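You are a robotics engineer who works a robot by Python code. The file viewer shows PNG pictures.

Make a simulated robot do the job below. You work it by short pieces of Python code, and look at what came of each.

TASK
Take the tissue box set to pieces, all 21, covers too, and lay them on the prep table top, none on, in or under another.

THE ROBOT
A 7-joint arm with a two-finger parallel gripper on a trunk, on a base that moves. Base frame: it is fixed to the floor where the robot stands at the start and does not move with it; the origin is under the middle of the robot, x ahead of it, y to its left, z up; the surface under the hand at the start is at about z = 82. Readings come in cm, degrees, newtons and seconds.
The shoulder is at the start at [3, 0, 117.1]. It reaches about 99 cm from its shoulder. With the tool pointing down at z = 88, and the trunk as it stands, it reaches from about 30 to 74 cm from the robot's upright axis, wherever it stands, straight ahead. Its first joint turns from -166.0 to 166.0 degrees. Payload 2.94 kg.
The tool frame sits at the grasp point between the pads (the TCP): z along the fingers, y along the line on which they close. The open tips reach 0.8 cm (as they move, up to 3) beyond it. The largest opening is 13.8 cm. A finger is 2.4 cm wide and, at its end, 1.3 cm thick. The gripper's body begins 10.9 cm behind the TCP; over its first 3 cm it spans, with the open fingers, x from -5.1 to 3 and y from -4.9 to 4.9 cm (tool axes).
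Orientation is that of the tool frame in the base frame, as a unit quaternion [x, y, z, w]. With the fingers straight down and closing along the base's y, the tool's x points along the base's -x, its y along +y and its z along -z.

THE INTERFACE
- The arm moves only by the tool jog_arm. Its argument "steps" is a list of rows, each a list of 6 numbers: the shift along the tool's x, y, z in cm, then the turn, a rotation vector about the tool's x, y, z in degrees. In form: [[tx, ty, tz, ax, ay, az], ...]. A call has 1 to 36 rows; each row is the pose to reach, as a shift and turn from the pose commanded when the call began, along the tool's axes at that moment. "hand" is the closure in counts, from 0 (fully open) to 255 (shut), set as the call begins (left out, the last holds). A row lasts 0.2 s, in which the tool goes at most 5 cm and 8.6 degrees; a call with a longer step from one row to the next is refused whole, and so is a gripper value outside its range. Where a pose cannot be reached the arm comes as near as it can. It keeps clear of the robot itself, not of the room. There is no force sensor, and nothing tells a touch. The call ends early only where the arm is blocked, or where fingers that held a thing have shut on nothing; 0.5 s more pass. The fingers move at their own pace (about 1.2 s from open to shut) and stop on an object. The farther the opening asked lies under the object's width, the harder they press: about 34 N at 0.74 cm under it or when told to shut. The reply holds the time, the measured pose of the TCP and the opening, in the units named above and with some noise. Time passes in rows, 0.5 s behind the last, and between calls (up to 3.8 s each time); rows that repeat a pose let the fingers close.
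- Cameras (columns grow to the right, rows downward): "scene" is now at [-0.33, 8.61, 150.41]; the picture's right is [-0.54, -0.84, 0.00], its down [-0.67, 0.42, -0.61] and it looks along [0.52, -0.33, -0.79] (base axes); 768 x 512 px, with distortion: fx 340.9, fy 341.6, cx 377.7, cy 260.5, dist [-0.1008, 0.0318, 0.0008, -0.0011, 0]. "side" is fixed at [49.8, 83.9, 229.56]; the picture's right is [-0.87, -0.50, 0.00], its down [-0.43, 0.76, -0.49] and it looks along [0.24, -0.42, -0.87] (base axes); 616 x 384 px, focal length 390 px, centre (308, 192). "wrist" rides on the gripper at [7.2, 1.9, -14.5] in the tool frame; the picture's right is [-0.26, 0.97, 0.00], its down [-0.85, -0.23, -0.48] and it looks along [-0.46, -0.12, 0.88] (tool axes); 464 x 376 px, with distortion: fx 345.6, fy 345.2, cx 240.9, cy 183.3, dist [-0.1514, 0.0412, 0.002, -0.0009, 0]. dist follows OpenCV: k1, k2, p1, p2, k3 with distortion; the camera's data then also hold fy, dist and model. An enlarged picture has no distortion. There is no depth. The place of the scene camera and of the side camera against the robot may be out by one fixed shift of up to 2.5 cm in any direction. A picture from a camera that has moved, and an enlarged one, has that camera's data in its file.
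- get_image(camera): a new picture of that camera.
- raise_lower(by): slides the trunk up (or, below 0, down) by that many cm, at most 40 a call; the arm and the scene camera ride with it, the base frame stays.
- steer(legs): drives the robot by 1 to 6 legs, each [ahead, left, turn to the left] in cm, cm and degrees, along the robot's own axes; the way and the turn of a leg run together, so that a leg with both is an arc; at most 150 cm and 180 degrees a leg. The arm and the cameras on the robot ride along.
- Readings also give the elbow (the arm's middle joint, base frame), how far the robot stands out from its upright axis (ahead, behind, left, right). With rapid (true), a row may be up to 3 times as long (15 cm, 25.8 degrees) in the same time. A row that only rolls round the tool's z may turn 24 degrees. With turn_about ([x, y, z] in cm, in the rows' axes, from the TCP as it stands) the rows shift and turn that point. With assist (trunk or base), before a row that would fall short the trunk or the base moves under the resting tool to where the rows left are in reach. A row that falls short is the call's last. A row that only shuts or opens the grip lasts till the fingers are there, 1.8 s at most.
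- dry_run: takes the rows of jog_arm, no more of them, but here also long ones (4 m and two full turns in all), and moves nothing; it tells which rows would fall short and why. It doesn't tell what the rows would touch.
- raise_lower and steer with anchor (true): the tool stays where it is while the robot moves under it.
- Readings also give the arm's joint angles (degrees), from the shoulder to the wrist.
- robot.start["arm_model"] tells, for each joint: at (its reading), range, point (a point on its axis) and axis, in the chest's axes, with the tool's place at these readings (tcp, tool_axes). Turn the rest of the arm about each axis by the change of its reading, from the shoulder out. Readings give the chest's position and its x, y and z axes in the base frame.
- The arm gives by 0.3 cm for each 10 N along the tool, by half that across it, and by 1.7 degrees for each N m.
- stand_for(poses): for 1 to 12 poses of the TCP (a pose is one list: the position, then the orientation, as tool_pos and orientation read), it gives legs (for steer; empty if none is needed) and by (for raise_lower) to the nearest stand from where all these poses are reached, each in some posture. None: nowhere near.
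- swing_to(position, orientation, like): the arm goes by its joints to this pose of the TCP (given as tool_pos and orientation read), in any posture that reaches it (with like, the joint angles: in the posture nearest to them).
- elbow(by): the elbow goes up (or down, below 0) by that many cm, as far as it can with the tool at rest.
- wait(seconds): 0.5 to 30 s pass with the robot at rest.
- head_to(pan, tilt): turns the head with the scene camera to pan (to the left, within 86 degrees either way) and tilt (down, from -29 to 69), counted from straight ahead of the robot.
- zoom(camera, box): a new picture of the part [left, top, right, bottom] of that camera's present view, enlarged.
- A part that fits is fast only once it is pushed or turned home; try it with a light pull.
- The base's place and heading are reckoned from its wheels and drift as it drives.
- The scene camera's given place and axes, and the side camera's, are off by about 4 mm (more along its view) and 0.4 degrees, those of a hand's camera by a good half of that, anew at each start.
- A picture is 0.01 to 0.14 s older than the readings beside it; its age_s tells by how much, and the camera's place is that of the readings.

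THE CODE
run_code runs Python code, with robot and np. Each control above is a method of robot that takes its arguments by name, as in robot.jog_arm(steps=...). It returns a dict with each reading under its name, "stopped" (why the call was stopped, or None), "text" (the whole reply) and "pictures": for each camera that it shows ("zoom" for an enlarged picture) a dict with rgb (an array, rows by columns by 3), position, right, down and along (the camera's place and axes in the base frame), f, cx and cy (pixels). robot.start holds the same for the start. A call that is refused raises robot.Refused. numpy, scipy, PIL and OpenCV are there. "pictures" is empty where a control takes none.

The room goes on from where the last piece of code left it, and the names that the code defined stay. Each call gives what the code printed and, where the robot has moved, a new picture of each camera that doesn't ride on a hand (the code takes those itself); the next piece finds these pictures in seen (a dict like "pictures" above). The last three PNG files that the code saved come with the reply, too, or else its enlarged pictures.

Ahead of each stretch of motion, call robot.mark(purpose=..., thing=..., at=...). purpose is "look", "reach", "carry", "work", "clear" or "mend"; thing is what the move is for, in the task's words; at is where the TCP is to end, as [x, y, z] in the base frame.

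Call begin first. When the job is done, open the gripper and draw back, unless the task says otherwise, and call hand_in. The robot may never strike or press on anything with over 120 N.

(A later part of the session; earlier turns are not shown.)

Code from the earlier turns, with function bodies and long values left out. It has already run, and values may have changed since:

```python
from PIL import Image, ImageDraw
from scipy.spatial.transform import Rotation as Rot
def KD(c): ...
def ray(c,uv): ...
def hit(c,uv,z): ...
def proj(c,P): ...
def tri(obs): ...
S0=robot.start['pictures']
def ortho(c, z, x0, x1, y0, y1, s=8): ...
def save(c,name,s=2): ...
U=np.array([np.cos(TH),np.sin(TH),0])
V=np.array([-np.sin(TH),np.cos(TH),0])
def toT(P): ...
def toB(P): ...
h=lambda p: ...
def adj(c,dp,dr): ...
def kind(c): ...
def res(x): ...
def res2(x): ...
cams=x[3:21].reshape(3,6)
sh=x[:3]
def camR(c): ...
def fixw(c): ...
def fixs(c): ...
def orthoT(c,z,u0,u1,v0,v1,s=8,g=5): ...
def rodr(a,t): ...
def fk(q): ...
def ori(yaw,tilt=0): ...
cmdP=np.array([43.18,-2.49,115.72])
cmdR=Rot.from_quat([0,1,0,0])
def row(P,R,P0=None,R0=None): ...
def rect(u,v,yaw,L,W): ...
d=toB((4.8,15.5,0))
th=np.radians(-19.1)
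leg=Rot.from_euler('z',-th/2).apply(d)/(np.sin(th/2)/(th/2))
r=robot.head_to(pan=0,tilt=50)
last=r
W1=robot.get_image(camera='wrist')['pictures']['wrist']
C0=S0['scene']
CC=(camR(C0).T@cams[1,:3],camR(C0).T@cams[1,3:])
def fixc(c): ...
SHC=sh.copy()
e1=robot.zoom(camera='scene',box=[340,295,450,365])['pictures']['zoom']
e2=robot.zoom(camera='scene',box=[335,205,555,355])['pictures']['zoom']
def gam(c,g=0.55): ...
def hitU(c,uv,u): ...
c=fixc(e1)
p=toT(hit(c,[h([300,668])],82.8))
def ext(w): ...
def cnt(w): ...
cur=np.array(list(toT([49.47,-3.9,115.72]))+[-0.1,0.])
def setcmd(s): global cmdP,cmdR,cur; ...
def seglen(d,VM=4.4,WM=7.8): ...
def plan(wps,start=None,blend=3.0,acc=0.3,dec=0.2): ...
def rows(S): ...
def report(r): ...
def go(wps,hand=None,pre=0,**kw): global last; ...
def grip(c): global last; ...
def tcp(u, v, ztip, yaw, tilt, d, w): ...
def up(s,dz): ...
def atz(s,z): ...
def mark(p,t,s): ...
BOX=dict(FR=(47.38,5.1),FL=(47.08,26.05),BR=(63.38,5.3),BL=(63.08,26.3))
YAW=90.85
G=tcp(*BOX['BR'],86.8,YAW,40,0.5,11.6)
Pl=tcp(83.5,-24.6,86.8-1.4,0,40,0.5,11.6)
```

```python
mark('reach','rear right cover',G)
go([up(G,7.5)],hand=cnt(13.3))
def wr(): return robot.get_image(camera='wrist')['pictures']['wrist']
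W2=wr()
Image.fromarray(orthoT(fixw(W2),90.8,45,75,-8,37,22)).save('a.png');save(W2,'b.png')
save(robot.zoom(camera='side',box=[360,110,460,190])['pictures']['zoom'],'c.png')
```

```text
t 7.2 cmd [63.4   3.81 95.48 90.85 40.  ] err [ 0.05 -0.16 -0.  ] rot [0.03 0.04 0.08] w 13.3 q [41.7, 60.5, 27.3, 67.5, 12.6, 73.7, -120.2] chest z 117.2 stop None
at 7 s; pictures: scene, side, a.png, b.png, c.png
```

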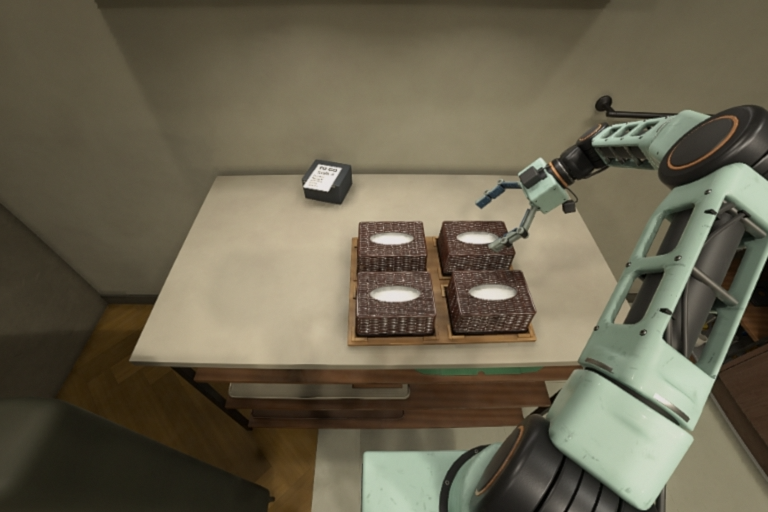

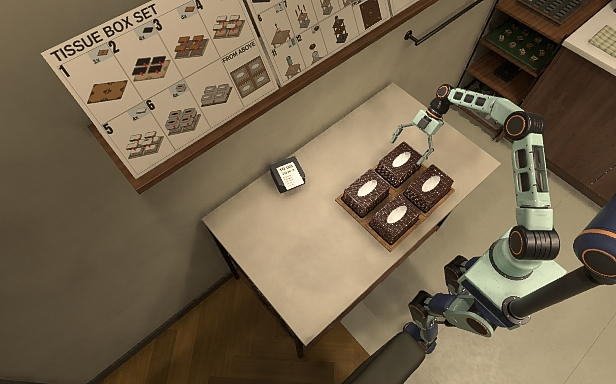

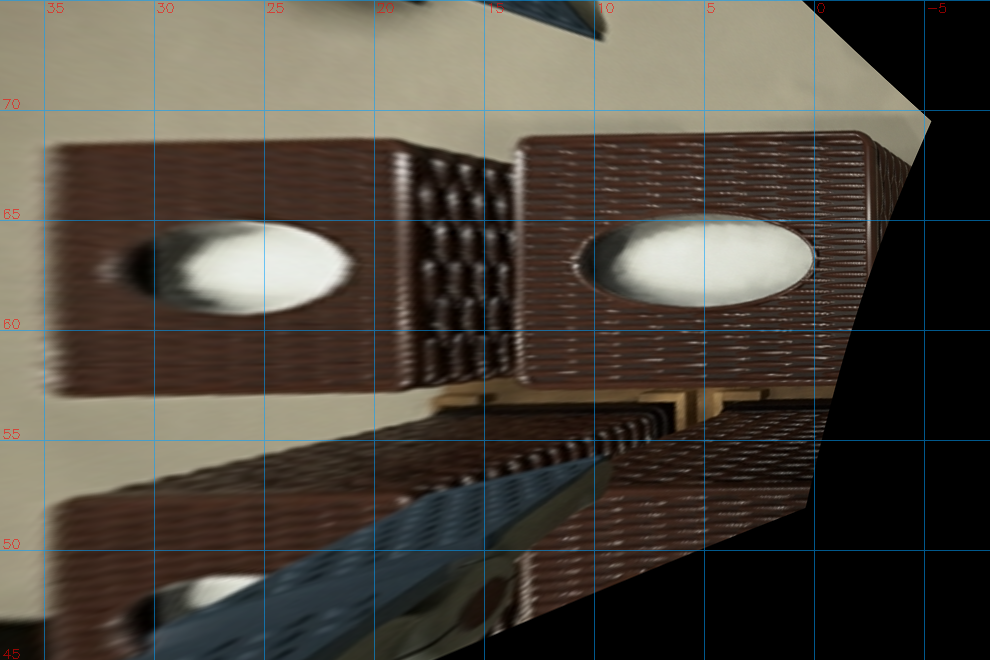

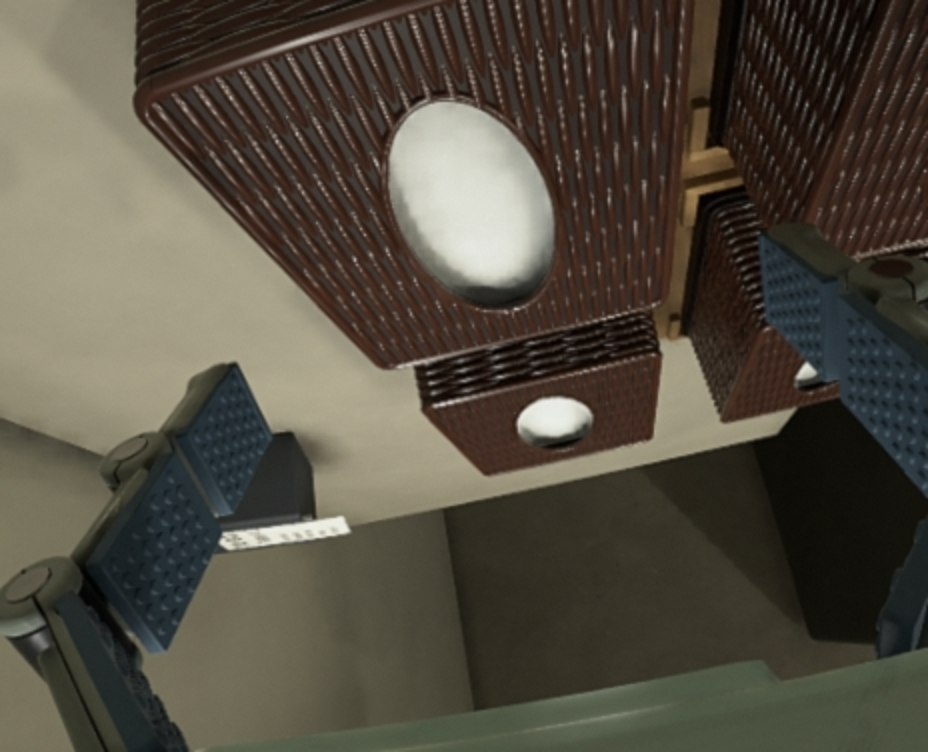

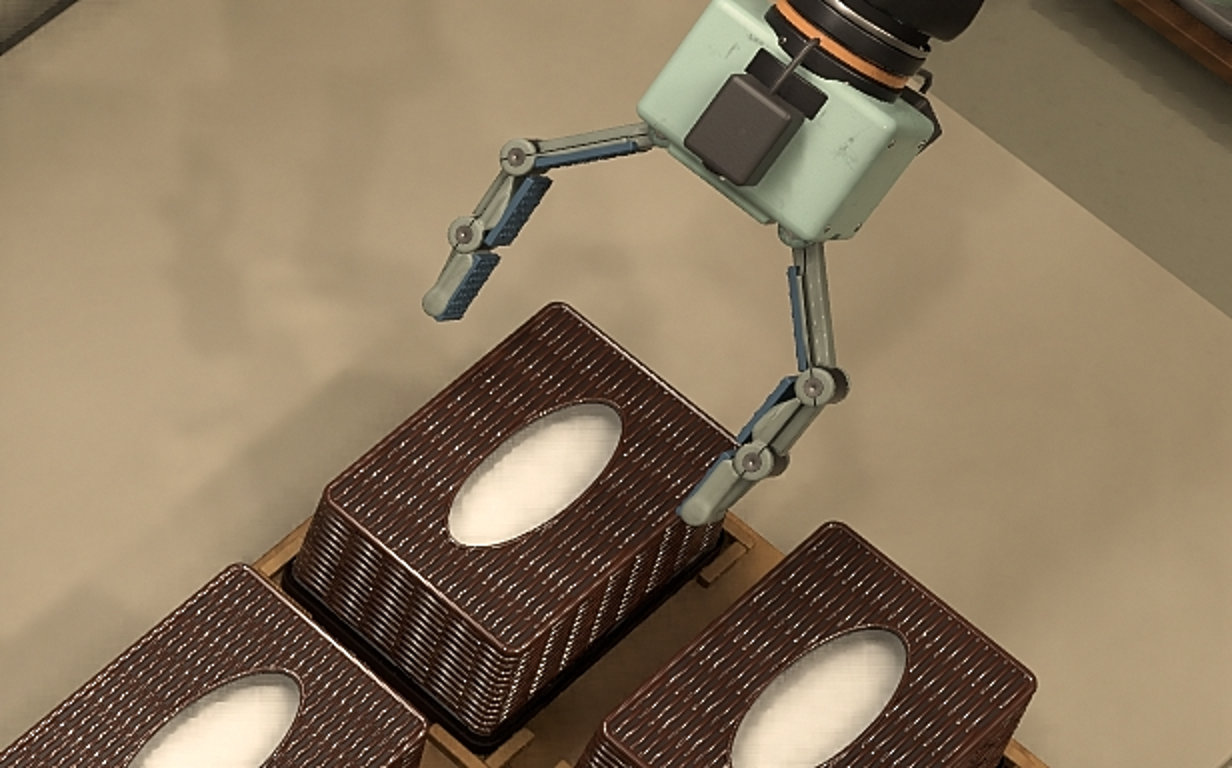

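```python
BOX={k:(u-0.15,v+0.05) for k,(u,v) in BOX.items()}
G=tcp(*BOX['BR'],86.8,YAW,40,0.5,11.6)
mark('reach','rear right cover',G)
go([G]);grip(cnt(10.8))
W3=wr();save(W3,'a.png')
assert 11.0<last['grip_width']<11.9
Pl=tcp(83.5,-24.7,86.8-1.7,0,40,0.5,11.6)
mark('carry','rear right cover',Pl)
go([up(G,9)])
save(robot.zoom(camera='side',box=[360,110,460,190])['pictures']['zoom'],'b.png')
save(robot.zoom(camera='scene',box=[420,160,590,290])['pictures']['zoom'],'c.png',1)
```

```text
t 8.6 cmd [63.25  3.86 87.98 90.85 40.  ] err [ 0.08  0.07 -0.04] rot [-0.06  0.1   0.1 ] w 13.3 q [41.1, 68.0, 26.4, 66.2, 11.3, 68.6, -123.2] chest z 117.2 stop None
t 9.4 cmd [63.25  3.86 87.98 90.85 40.  ] err [0.15 0.08 0.1 ] rot [0.09 0.13 0.11] w 11.91 q [41.1, 67.9, 26.4, 66.2, 11.3, 68.7, -123.3] chest z 117.2 stop None
Traceback (most recent call last):
  File "code18", line 7, in <module>
    assert 11.0<last['grip_width']<11.9
           ^^^^^^^^^^^^^^^^^^^^^^^^^^^^
AssertionError
at 9 s; pictures: scene, side, a.png
```

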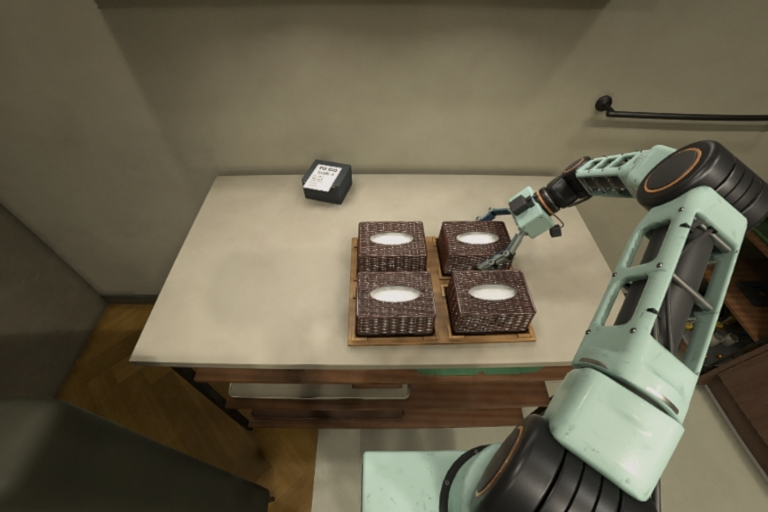

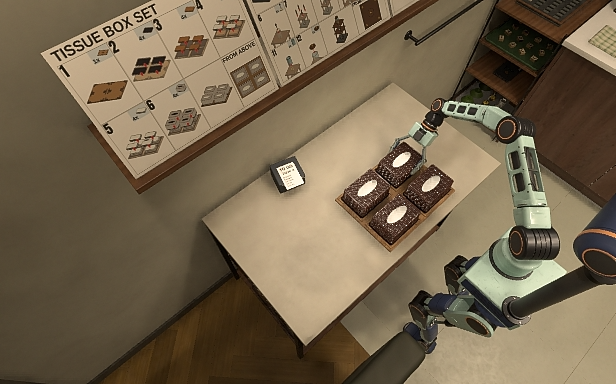

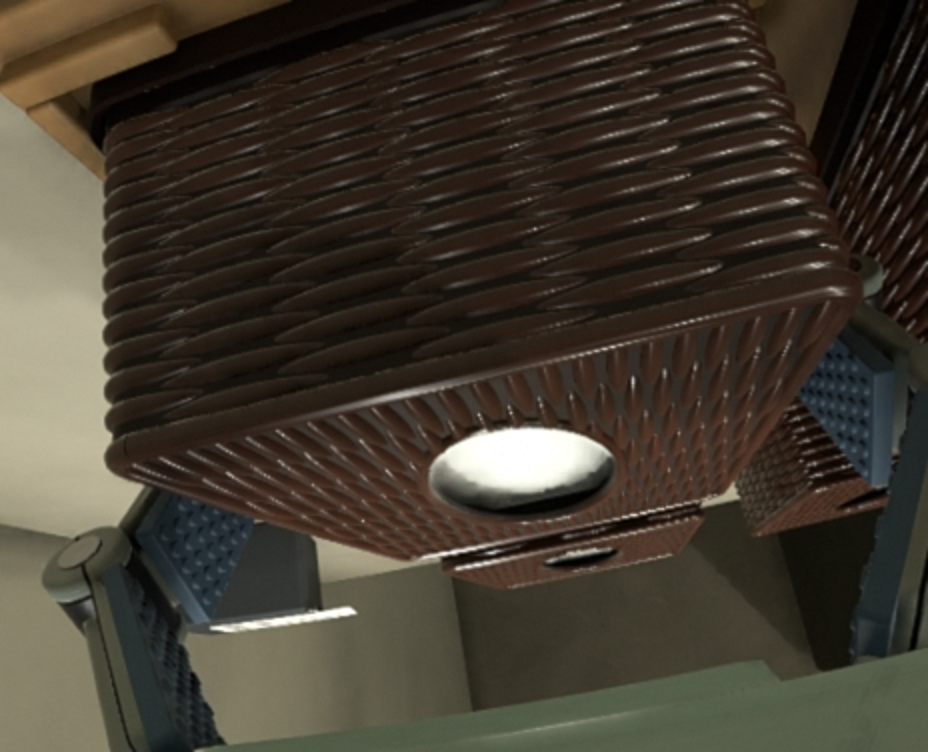

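```python
Pl=tcp(83.5,-24.7,86.8-1.7,0,40,0.5,11.6)
mark('carry','rear right cover',Pl)
go([up(G,9.5)])
save(wr(),'a.png')
save(robot.zoom(camera='side',box=[360,110,460,190])['pictures']['zoom'],'b.png')
e3=robot.zoom(camera='scene',box=[420,160,590,290])['pictures']['zoom'];save(e3,'c.png',2)
```

```text
t 11.1 cmd [63.25  3.86 97.48 90.85 40.  ] err [ 0.18 -0.   -0.04] rot [-0.11  0.22  0.24] w 11.91 q [42.1, 58.7, 28.2, 67.7, 12.5, 75.0, -119.0] chest z 117.02 stop None
at 11 s; pictures: scene, side, a.png, b.png, c.png
```

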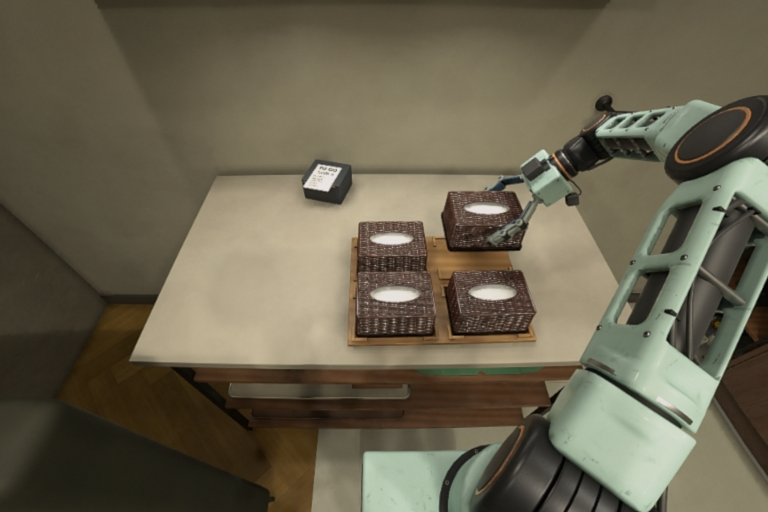

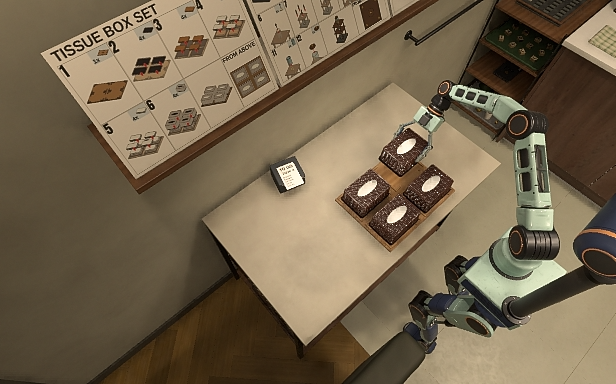

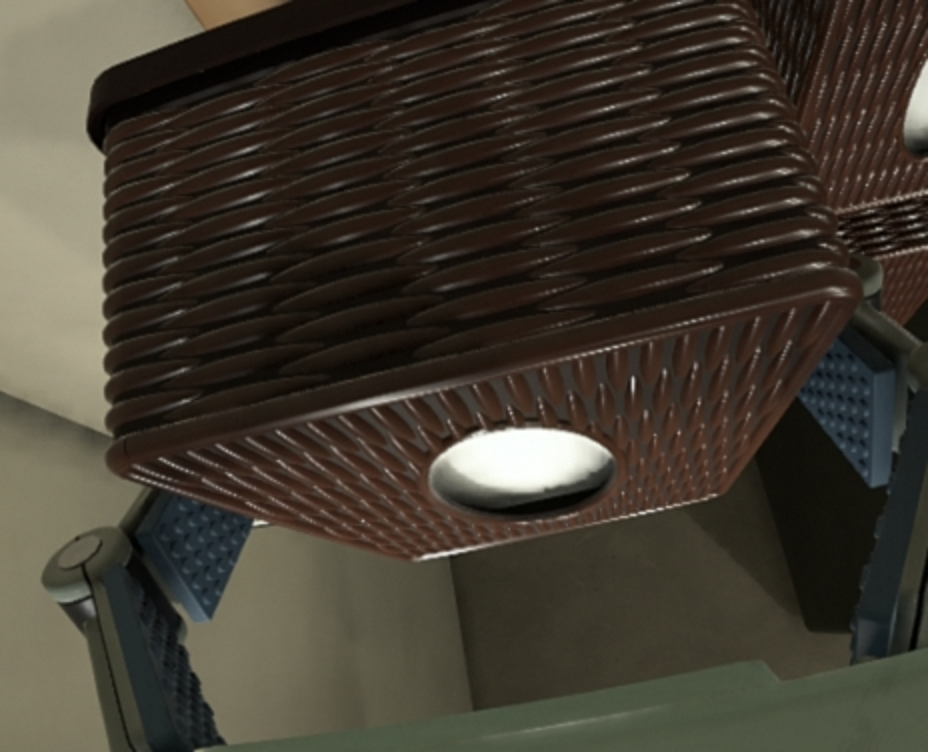

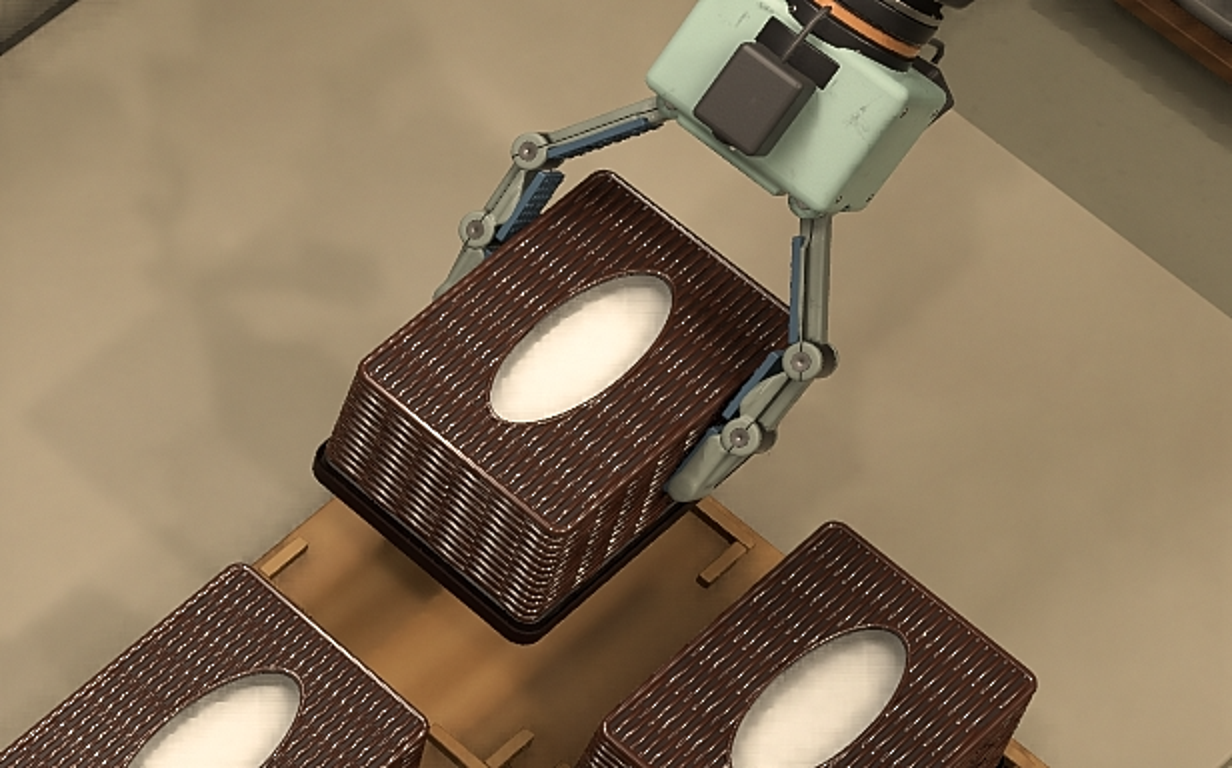

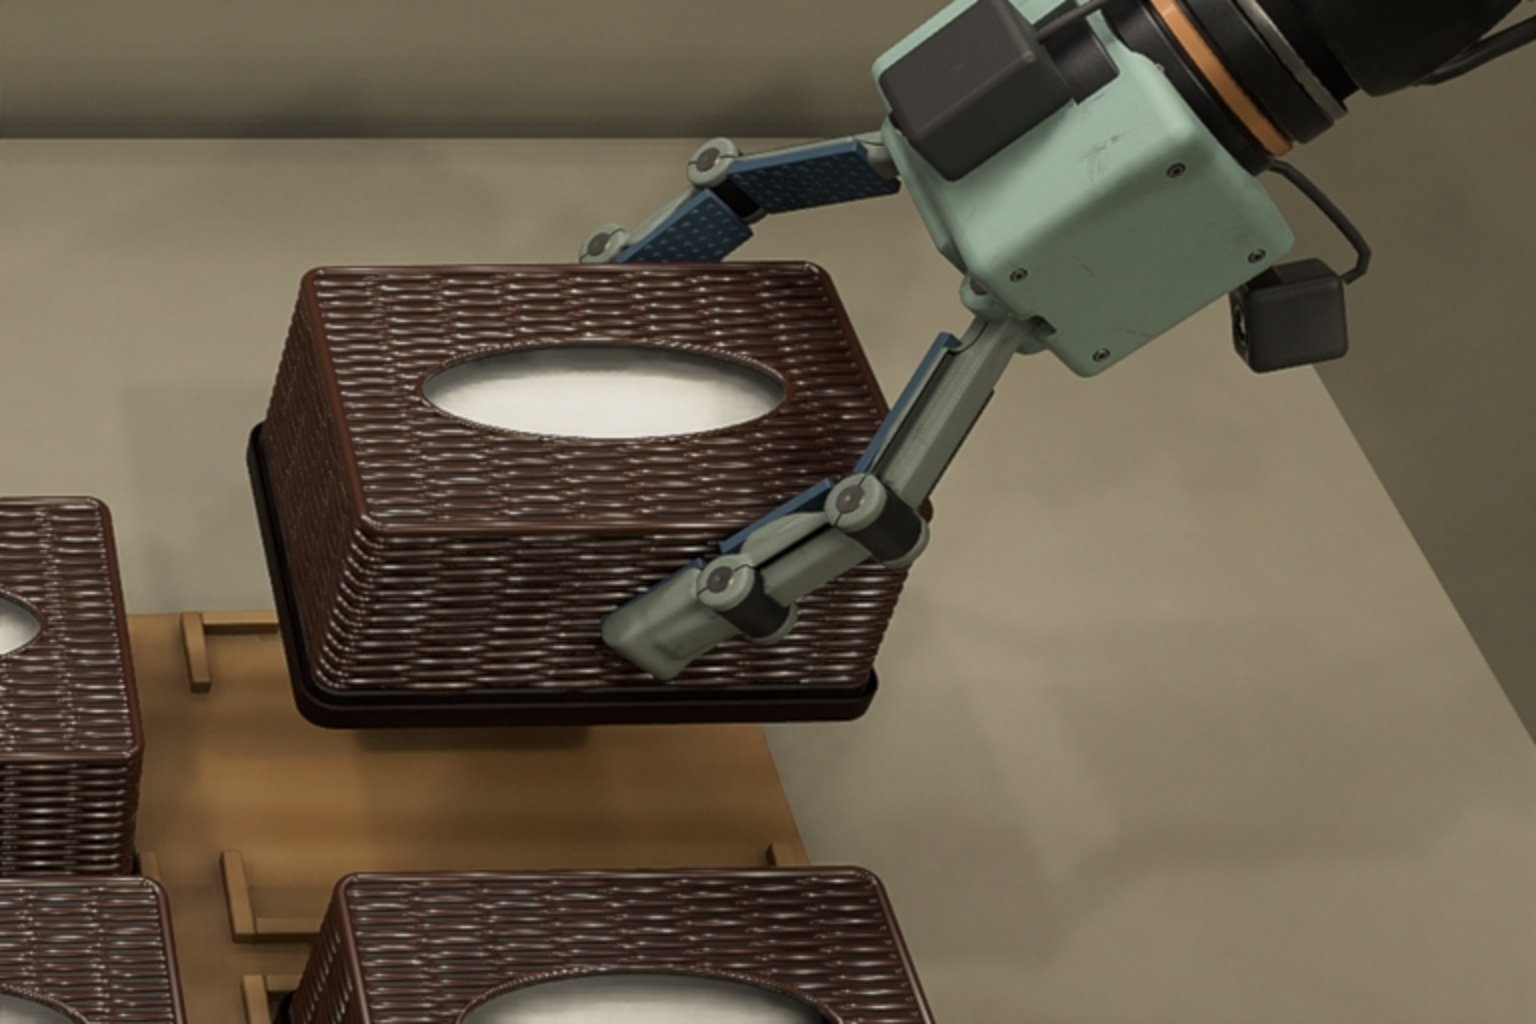

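```python
a=robot.zoom(camera='wrist',box=[20,0,140,97])['pictures']['zoom'];save(gam(a,0.45),'a.png',2)
b=robot.zoom(camera='scene',box=[425,195,535,265])['pictures']['zoom'];save(gam(b,0.45),'b.png',2)
c=robot.zoom(camera='side',box=[365,140,435,185])['pictures']['zoom'];save(gam(c,0.45),'c.png',2)
print(a['f'],b['f'],c['f'])
```

```text
1129.4 2294.1 3326.7
at 11 s; pictures: a.png, b.png, c.png
```

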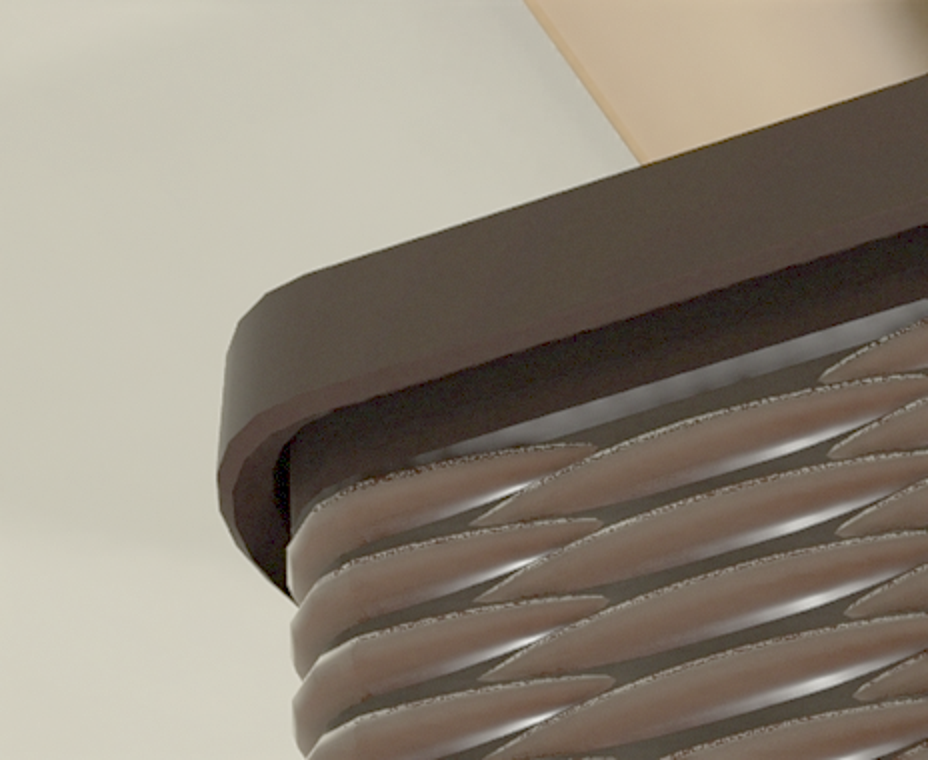

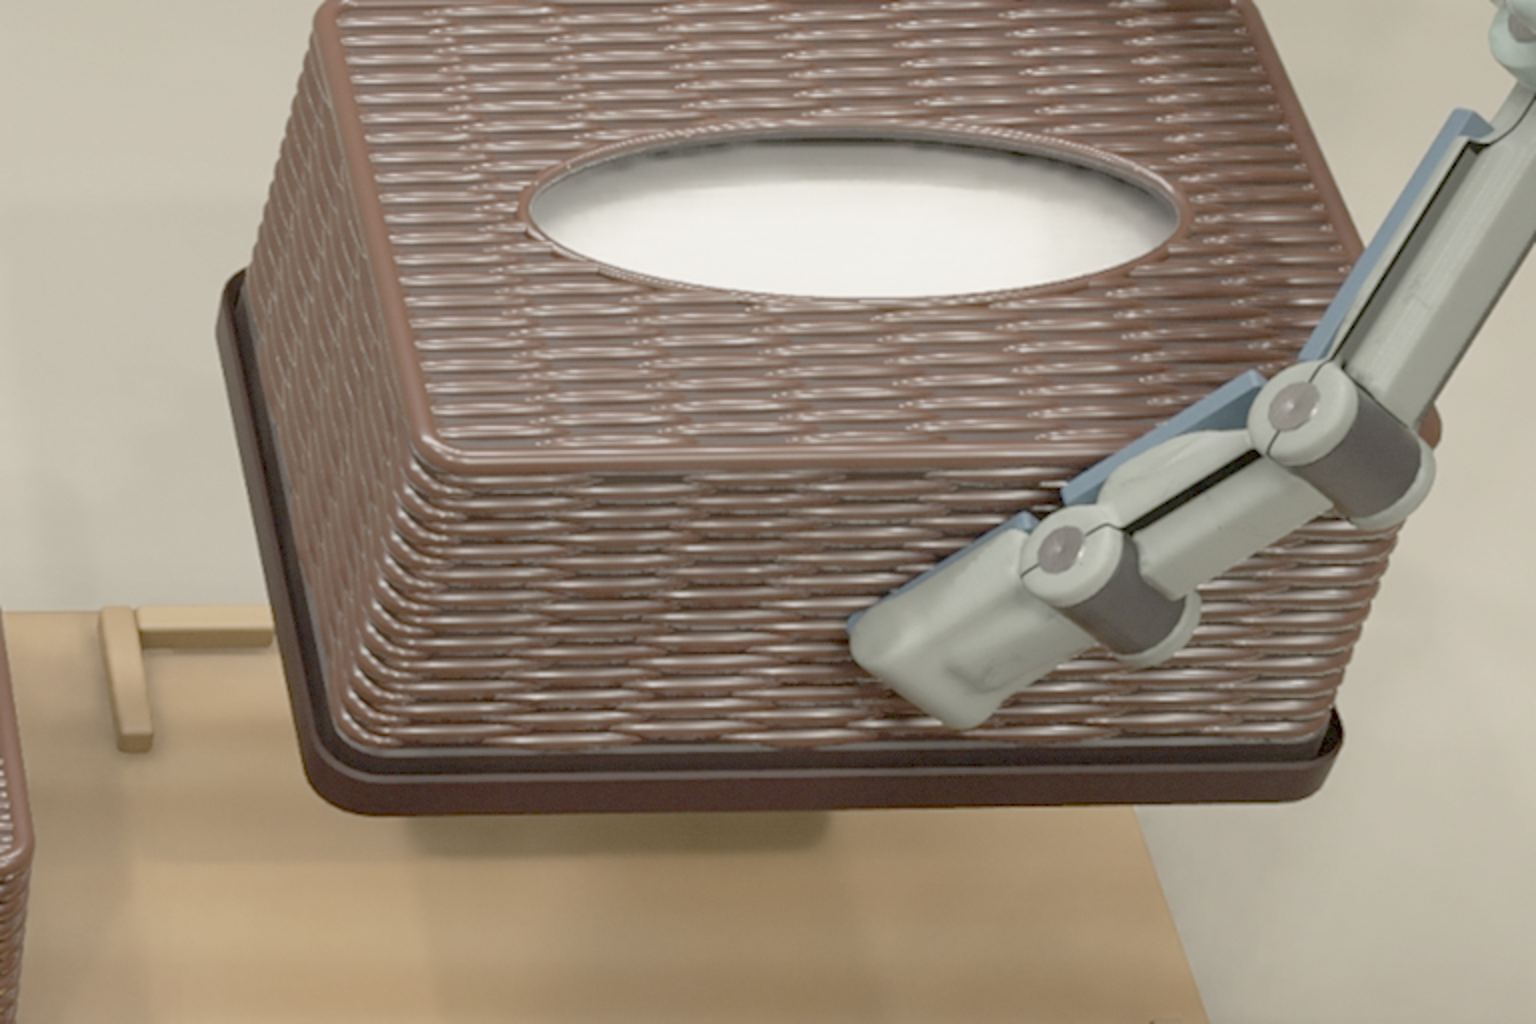

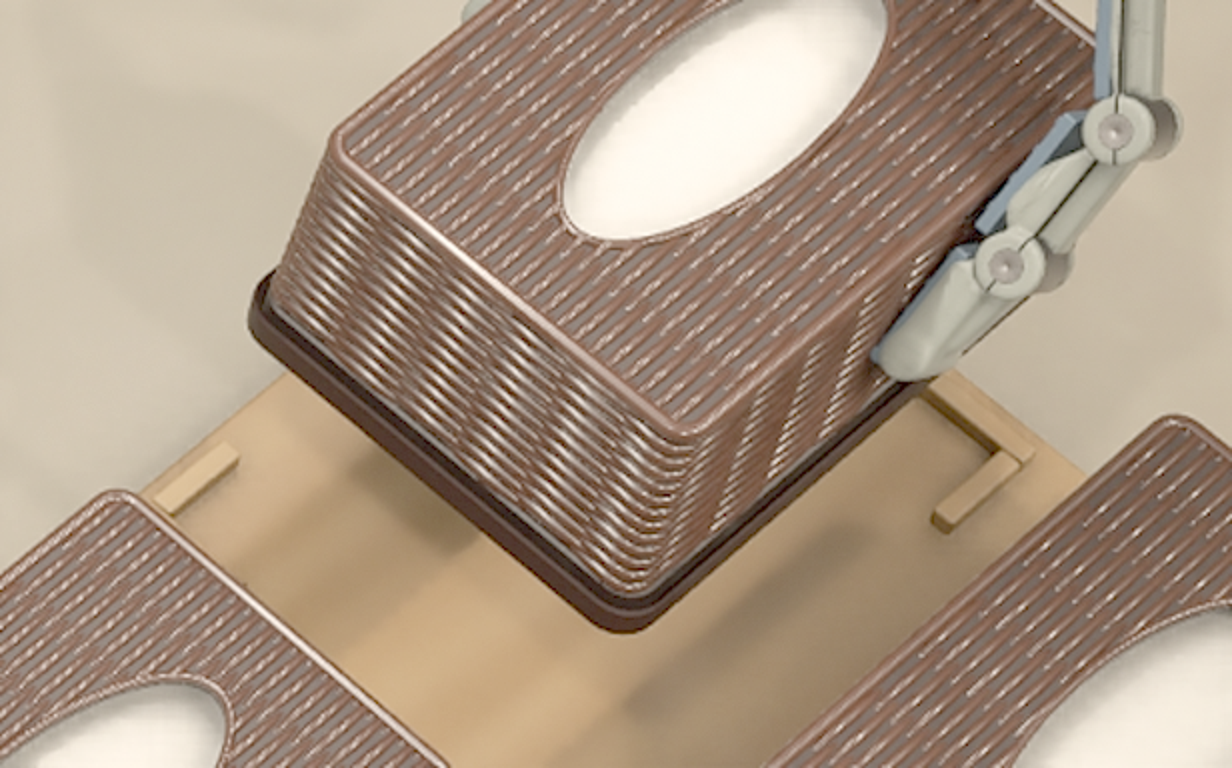

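```python
a=robot.zoom(camera='side',box=[128,52,176,82])['pictures']['zoom'];save(gam(a,0.6),'a.png',2)
b=robot.zoom(camera='side',box=[152,85,222,138])['pictures']['zoom'];save(gam(b,0.6),'b.png',2)
c=robot.zoom(camera='side',box=[195,52,285,112])['pictures']['zoom'];save(gam(c,0.6),'c.png',2)
print(a['f'],b['f'],c['f'])
```

```text
4990.1 2824.6 2495.0
at 11 s; pictures: a.png, b.png, c.png
```

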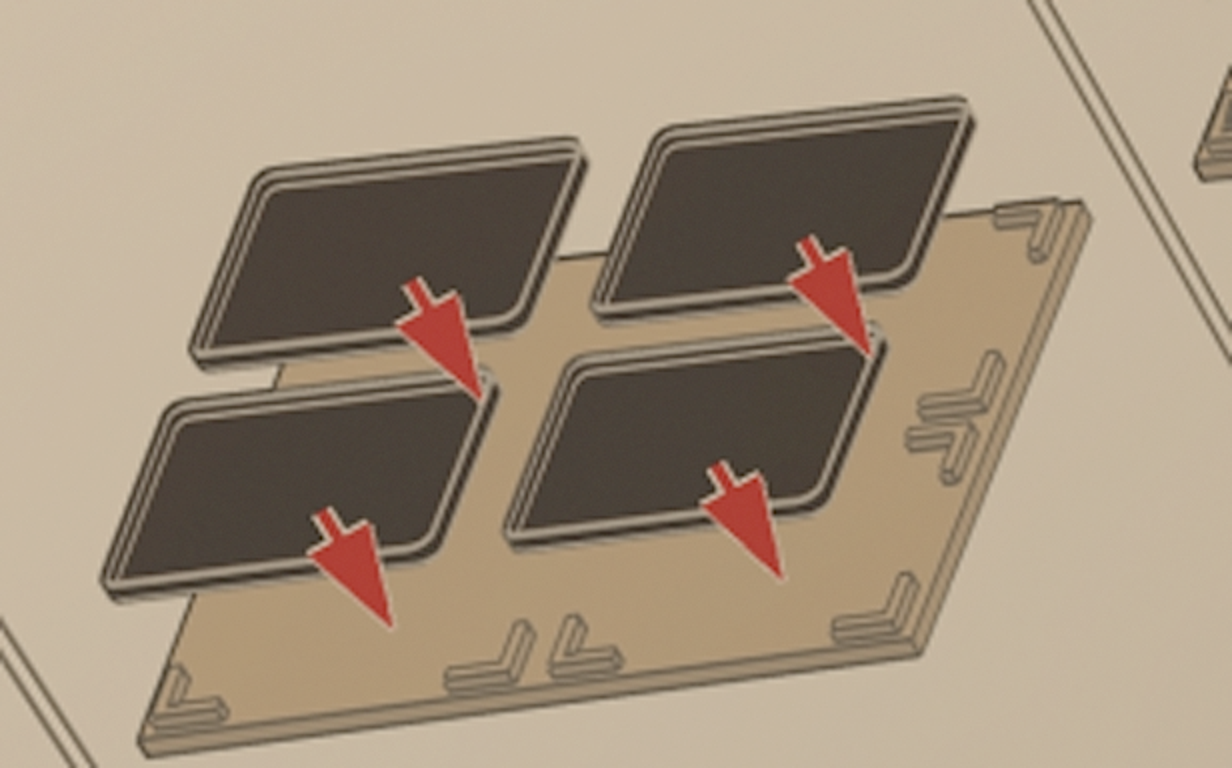

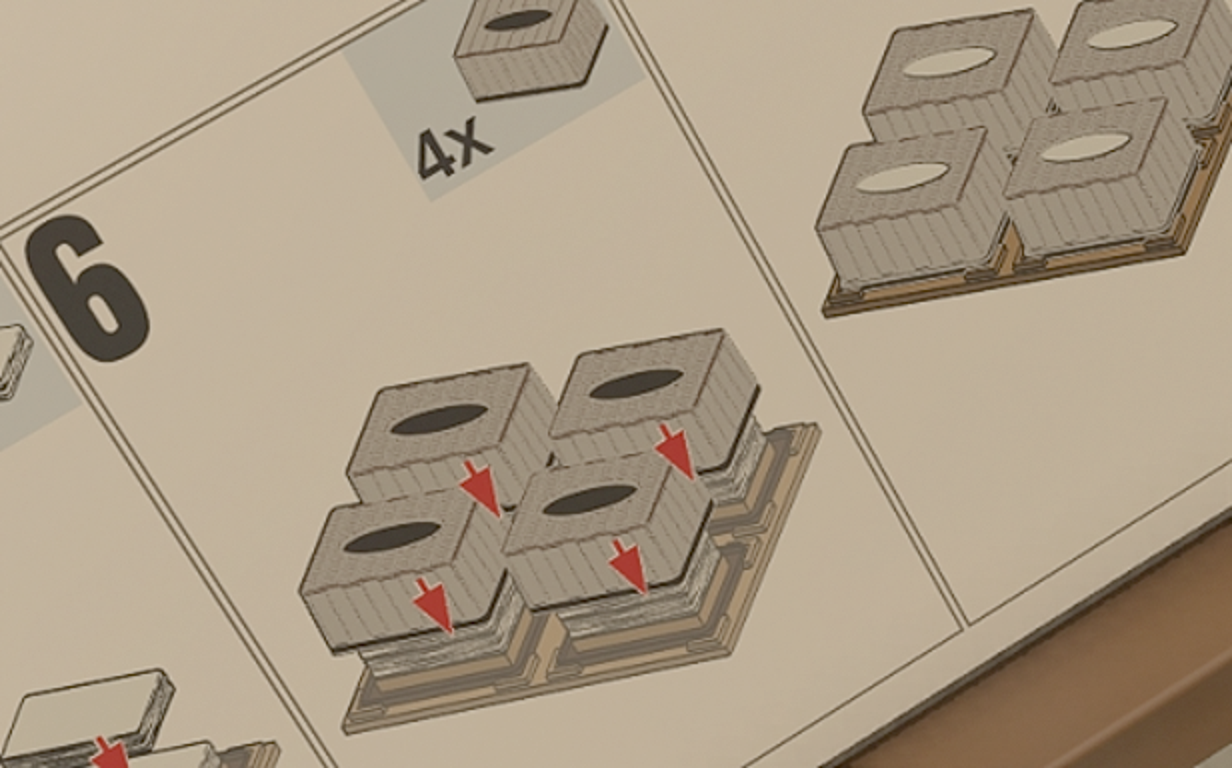

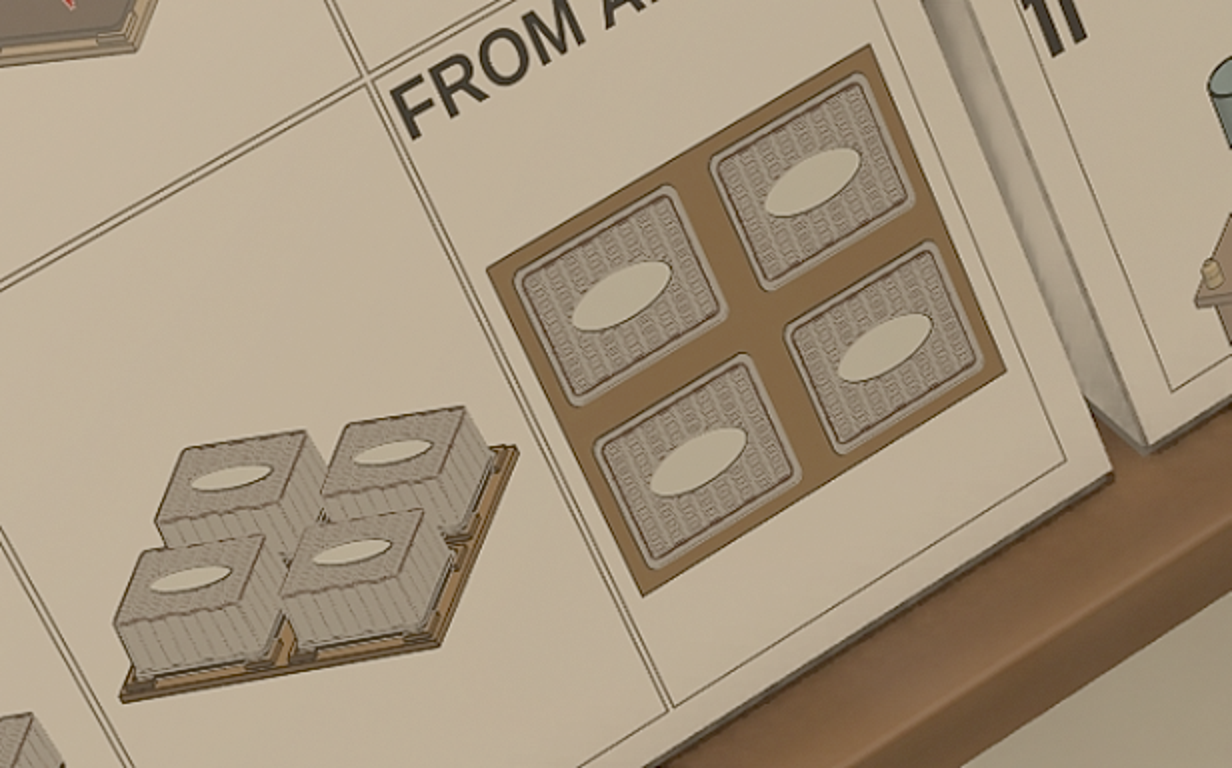

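```python
a=robot.zoom(camera='wrist',box=[200,190,320,287])['pictures']['zoom'];save(gam(a,0.6),'a.png',2);slotA=a;slotS=cur.copy()
Pl=tcp(64.2,-24.6,86.8-1.0,0,40,0.5,11.6)
mark('carry','rear right box (base with its contents and cover)',Pl)
go([atz(Pl,cur[2]),Pl],blend=[(8,6)])
save(robot.zoom(camera='side',box=[380,100,480,180])['pictures']['zoom'],'b.png')
e3=robot.zoom(camera='scene',box=[480,170,650,300])['pictures']['zoom'];save(e3,'c.png',1)
```

```text
t 15.3 cmd [ 62.71 -24.6   86.98   0.    40.  ] err [-0.11 -0.14 -0.17] rot [-0.    0.04  0.23] w 11.91 q [64.3, 59.1, 25.4, 89.2, 46.3, 14.4, -98.8] chest z 116.97 stop None
at 15 s; pictures: scene, side, a.png, b.png, c.png
```

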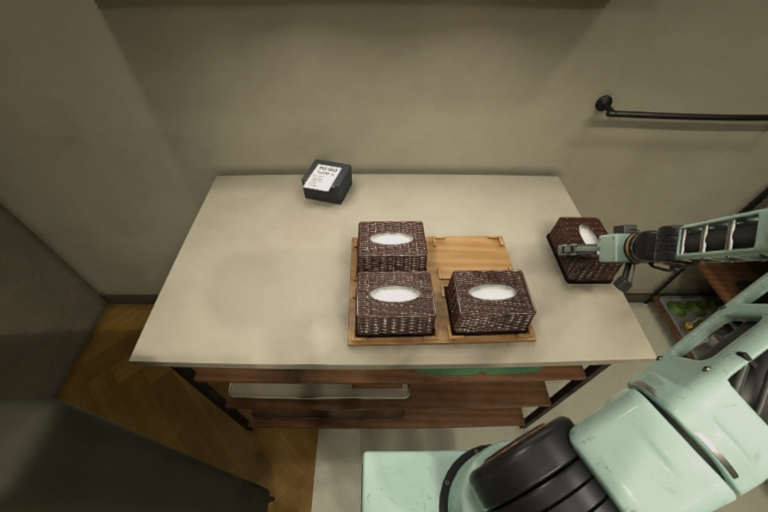

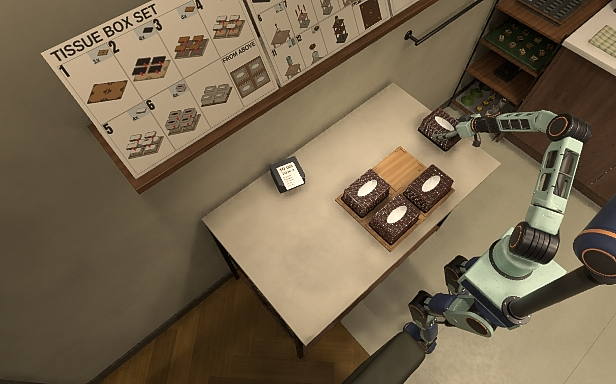

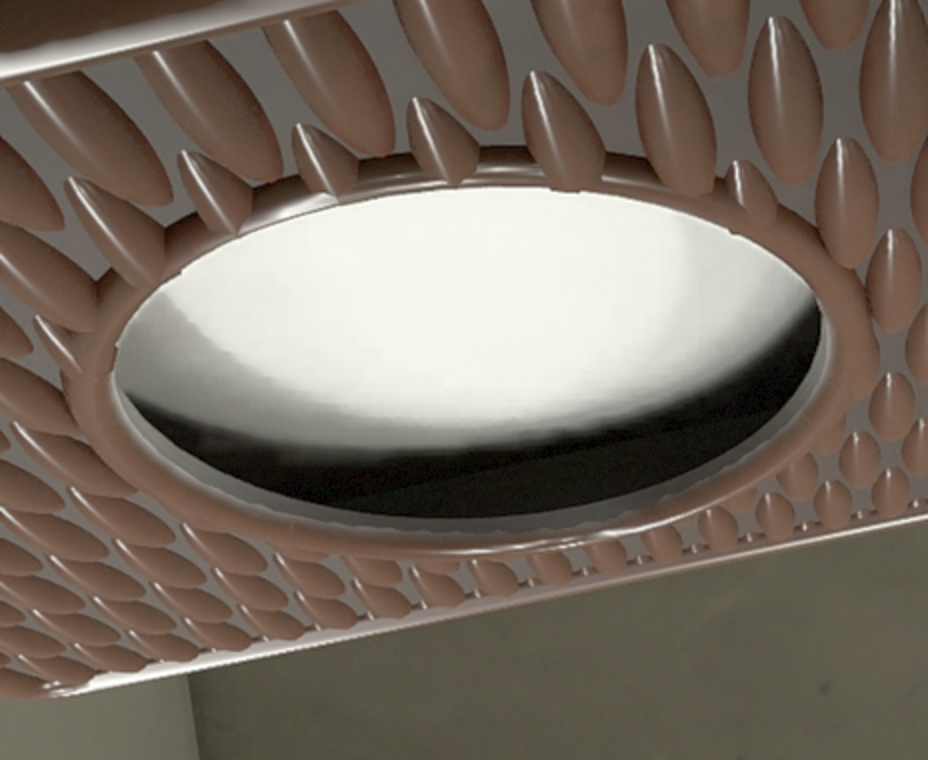

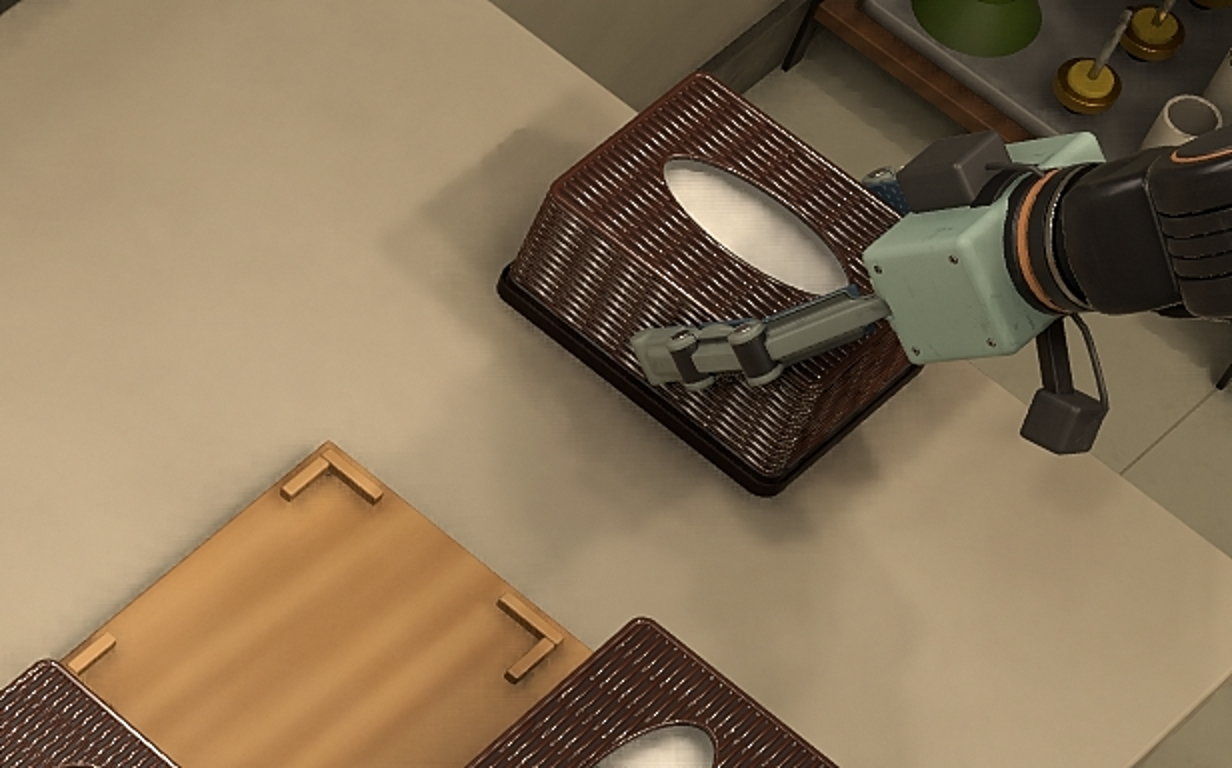

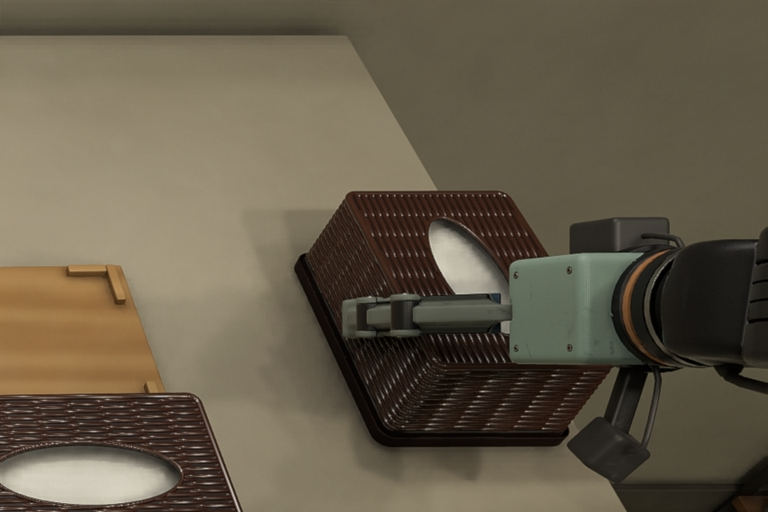

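```python
def hitV(c,uv,v):
    d=ray(c,uv);o=np.array(c['position']);return toT(o+d*((v-o@V)/(d@V))[:,None])
c=fixw(slotA);v0=BOX['BR'][1]
print('tissue end',hitV(c,[h([345,502]),h([560,453]),h([780,405])],v0+6.8)-[0,0,9.5])
print('slot far: underside, top',hitV(c,[h([500,516]),h([503,535]),h([508,560])],v0+5.3)-[0,0,9.5])
print('slot near top',hitV(c,[h([440,187])],v0-5.35)-[0,0,9.5])
print('cover far top',hitV(c,[h([515,610])],v0+7.9)-[0,0,9.5])
print('slot sides',toT(hit(c,[h([113,375]),h([823,320])],90.7+9.5)))
print('base near edge',toT(hit(fixc(e3),[[400,446],[550,446],[300,278],[368,428]],82)))
print('table right edge',toT(hit(fixc(e3),[[347,36],[436,188],[620,508]],82)))
print('tray rear',toT(hit(fixc(e3),[[121,265],[10,266]],82.9)))
W4=wr();save(W4,'a.png')
# finger tip reach from the hand camera
for W,s,w,pts in((W1,np.array(list(toT([49.47,-3.9,115.72]))+[-0.1,0.]),13.78,[[775,234],[780,320],[224,369],[262,442]]),(W2,np.array([63.4,3.81,95.48,90.85,40]),13.3,[[761,235],[766,317],[236,363],[272,436]])):
    c=fixw(W);R=ori(s[3],s[4]).inv();o=R.apply(c['position']-toB(s[:3]));d=R.apply(ray(c,[h(p) for p in pts]))
    y=np.array([1,1,-1,-1])*w/2;print(w,o,ext(w));print(o+d*((y-o[1])/d[:,1])[:,None])
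```

```text
tissue end [[65.38 12.15 90.02]
 [63.43 12.15 89.99]
 [61.46 12.15 89.97]]
slot far: underside, top [[63.92 10.65 90.68]
 [63.93 10.65 90.83]
 [63.93 10.65 91.04]]
slot near top [[62.97 -0.   91.07]]
cover far top [[64.18 13.25 91.08]]
slot sides [[ 65.31   3.41 100.2 ]
 [ 61.22   5.88 100.2 ]]
base near edge [[ 55.63 -19.97  82.  ]
 [ 55.6  -29.97  82.  ]
 [ 70.99 -18.39  82.  ]
 [ 57.12 -18.38  82.  ]]
table right edge [[100.68 -32.45  82.  ]
 [ 80.77 -32.44  82.  ]
 [ 50.71 -32.22  82.  ]]
tray rear [[71.48 -4.93 82.9 ]
 [71.4   3.31 82.9 ]]
13.78 [  7.22   1.78 -14.45] 0.7740529969894077
[[ 1.23  6.89  0.01]
 [-1.01  6.89  0.16]
 [ 0.9  -6.89  0.98]
 [-1.51 -6.89  1.04]]
13.3 [  7.41   1.71 -14.49] 0.9622547057978488
[[ 1.38  6.65  0.21]
 [-0.8   6.65  0.38]
 [ 1.03 -6.65  1.23]
 [-1.35 -6.65  1.25]]
at 15 s; pictures: a.png
```

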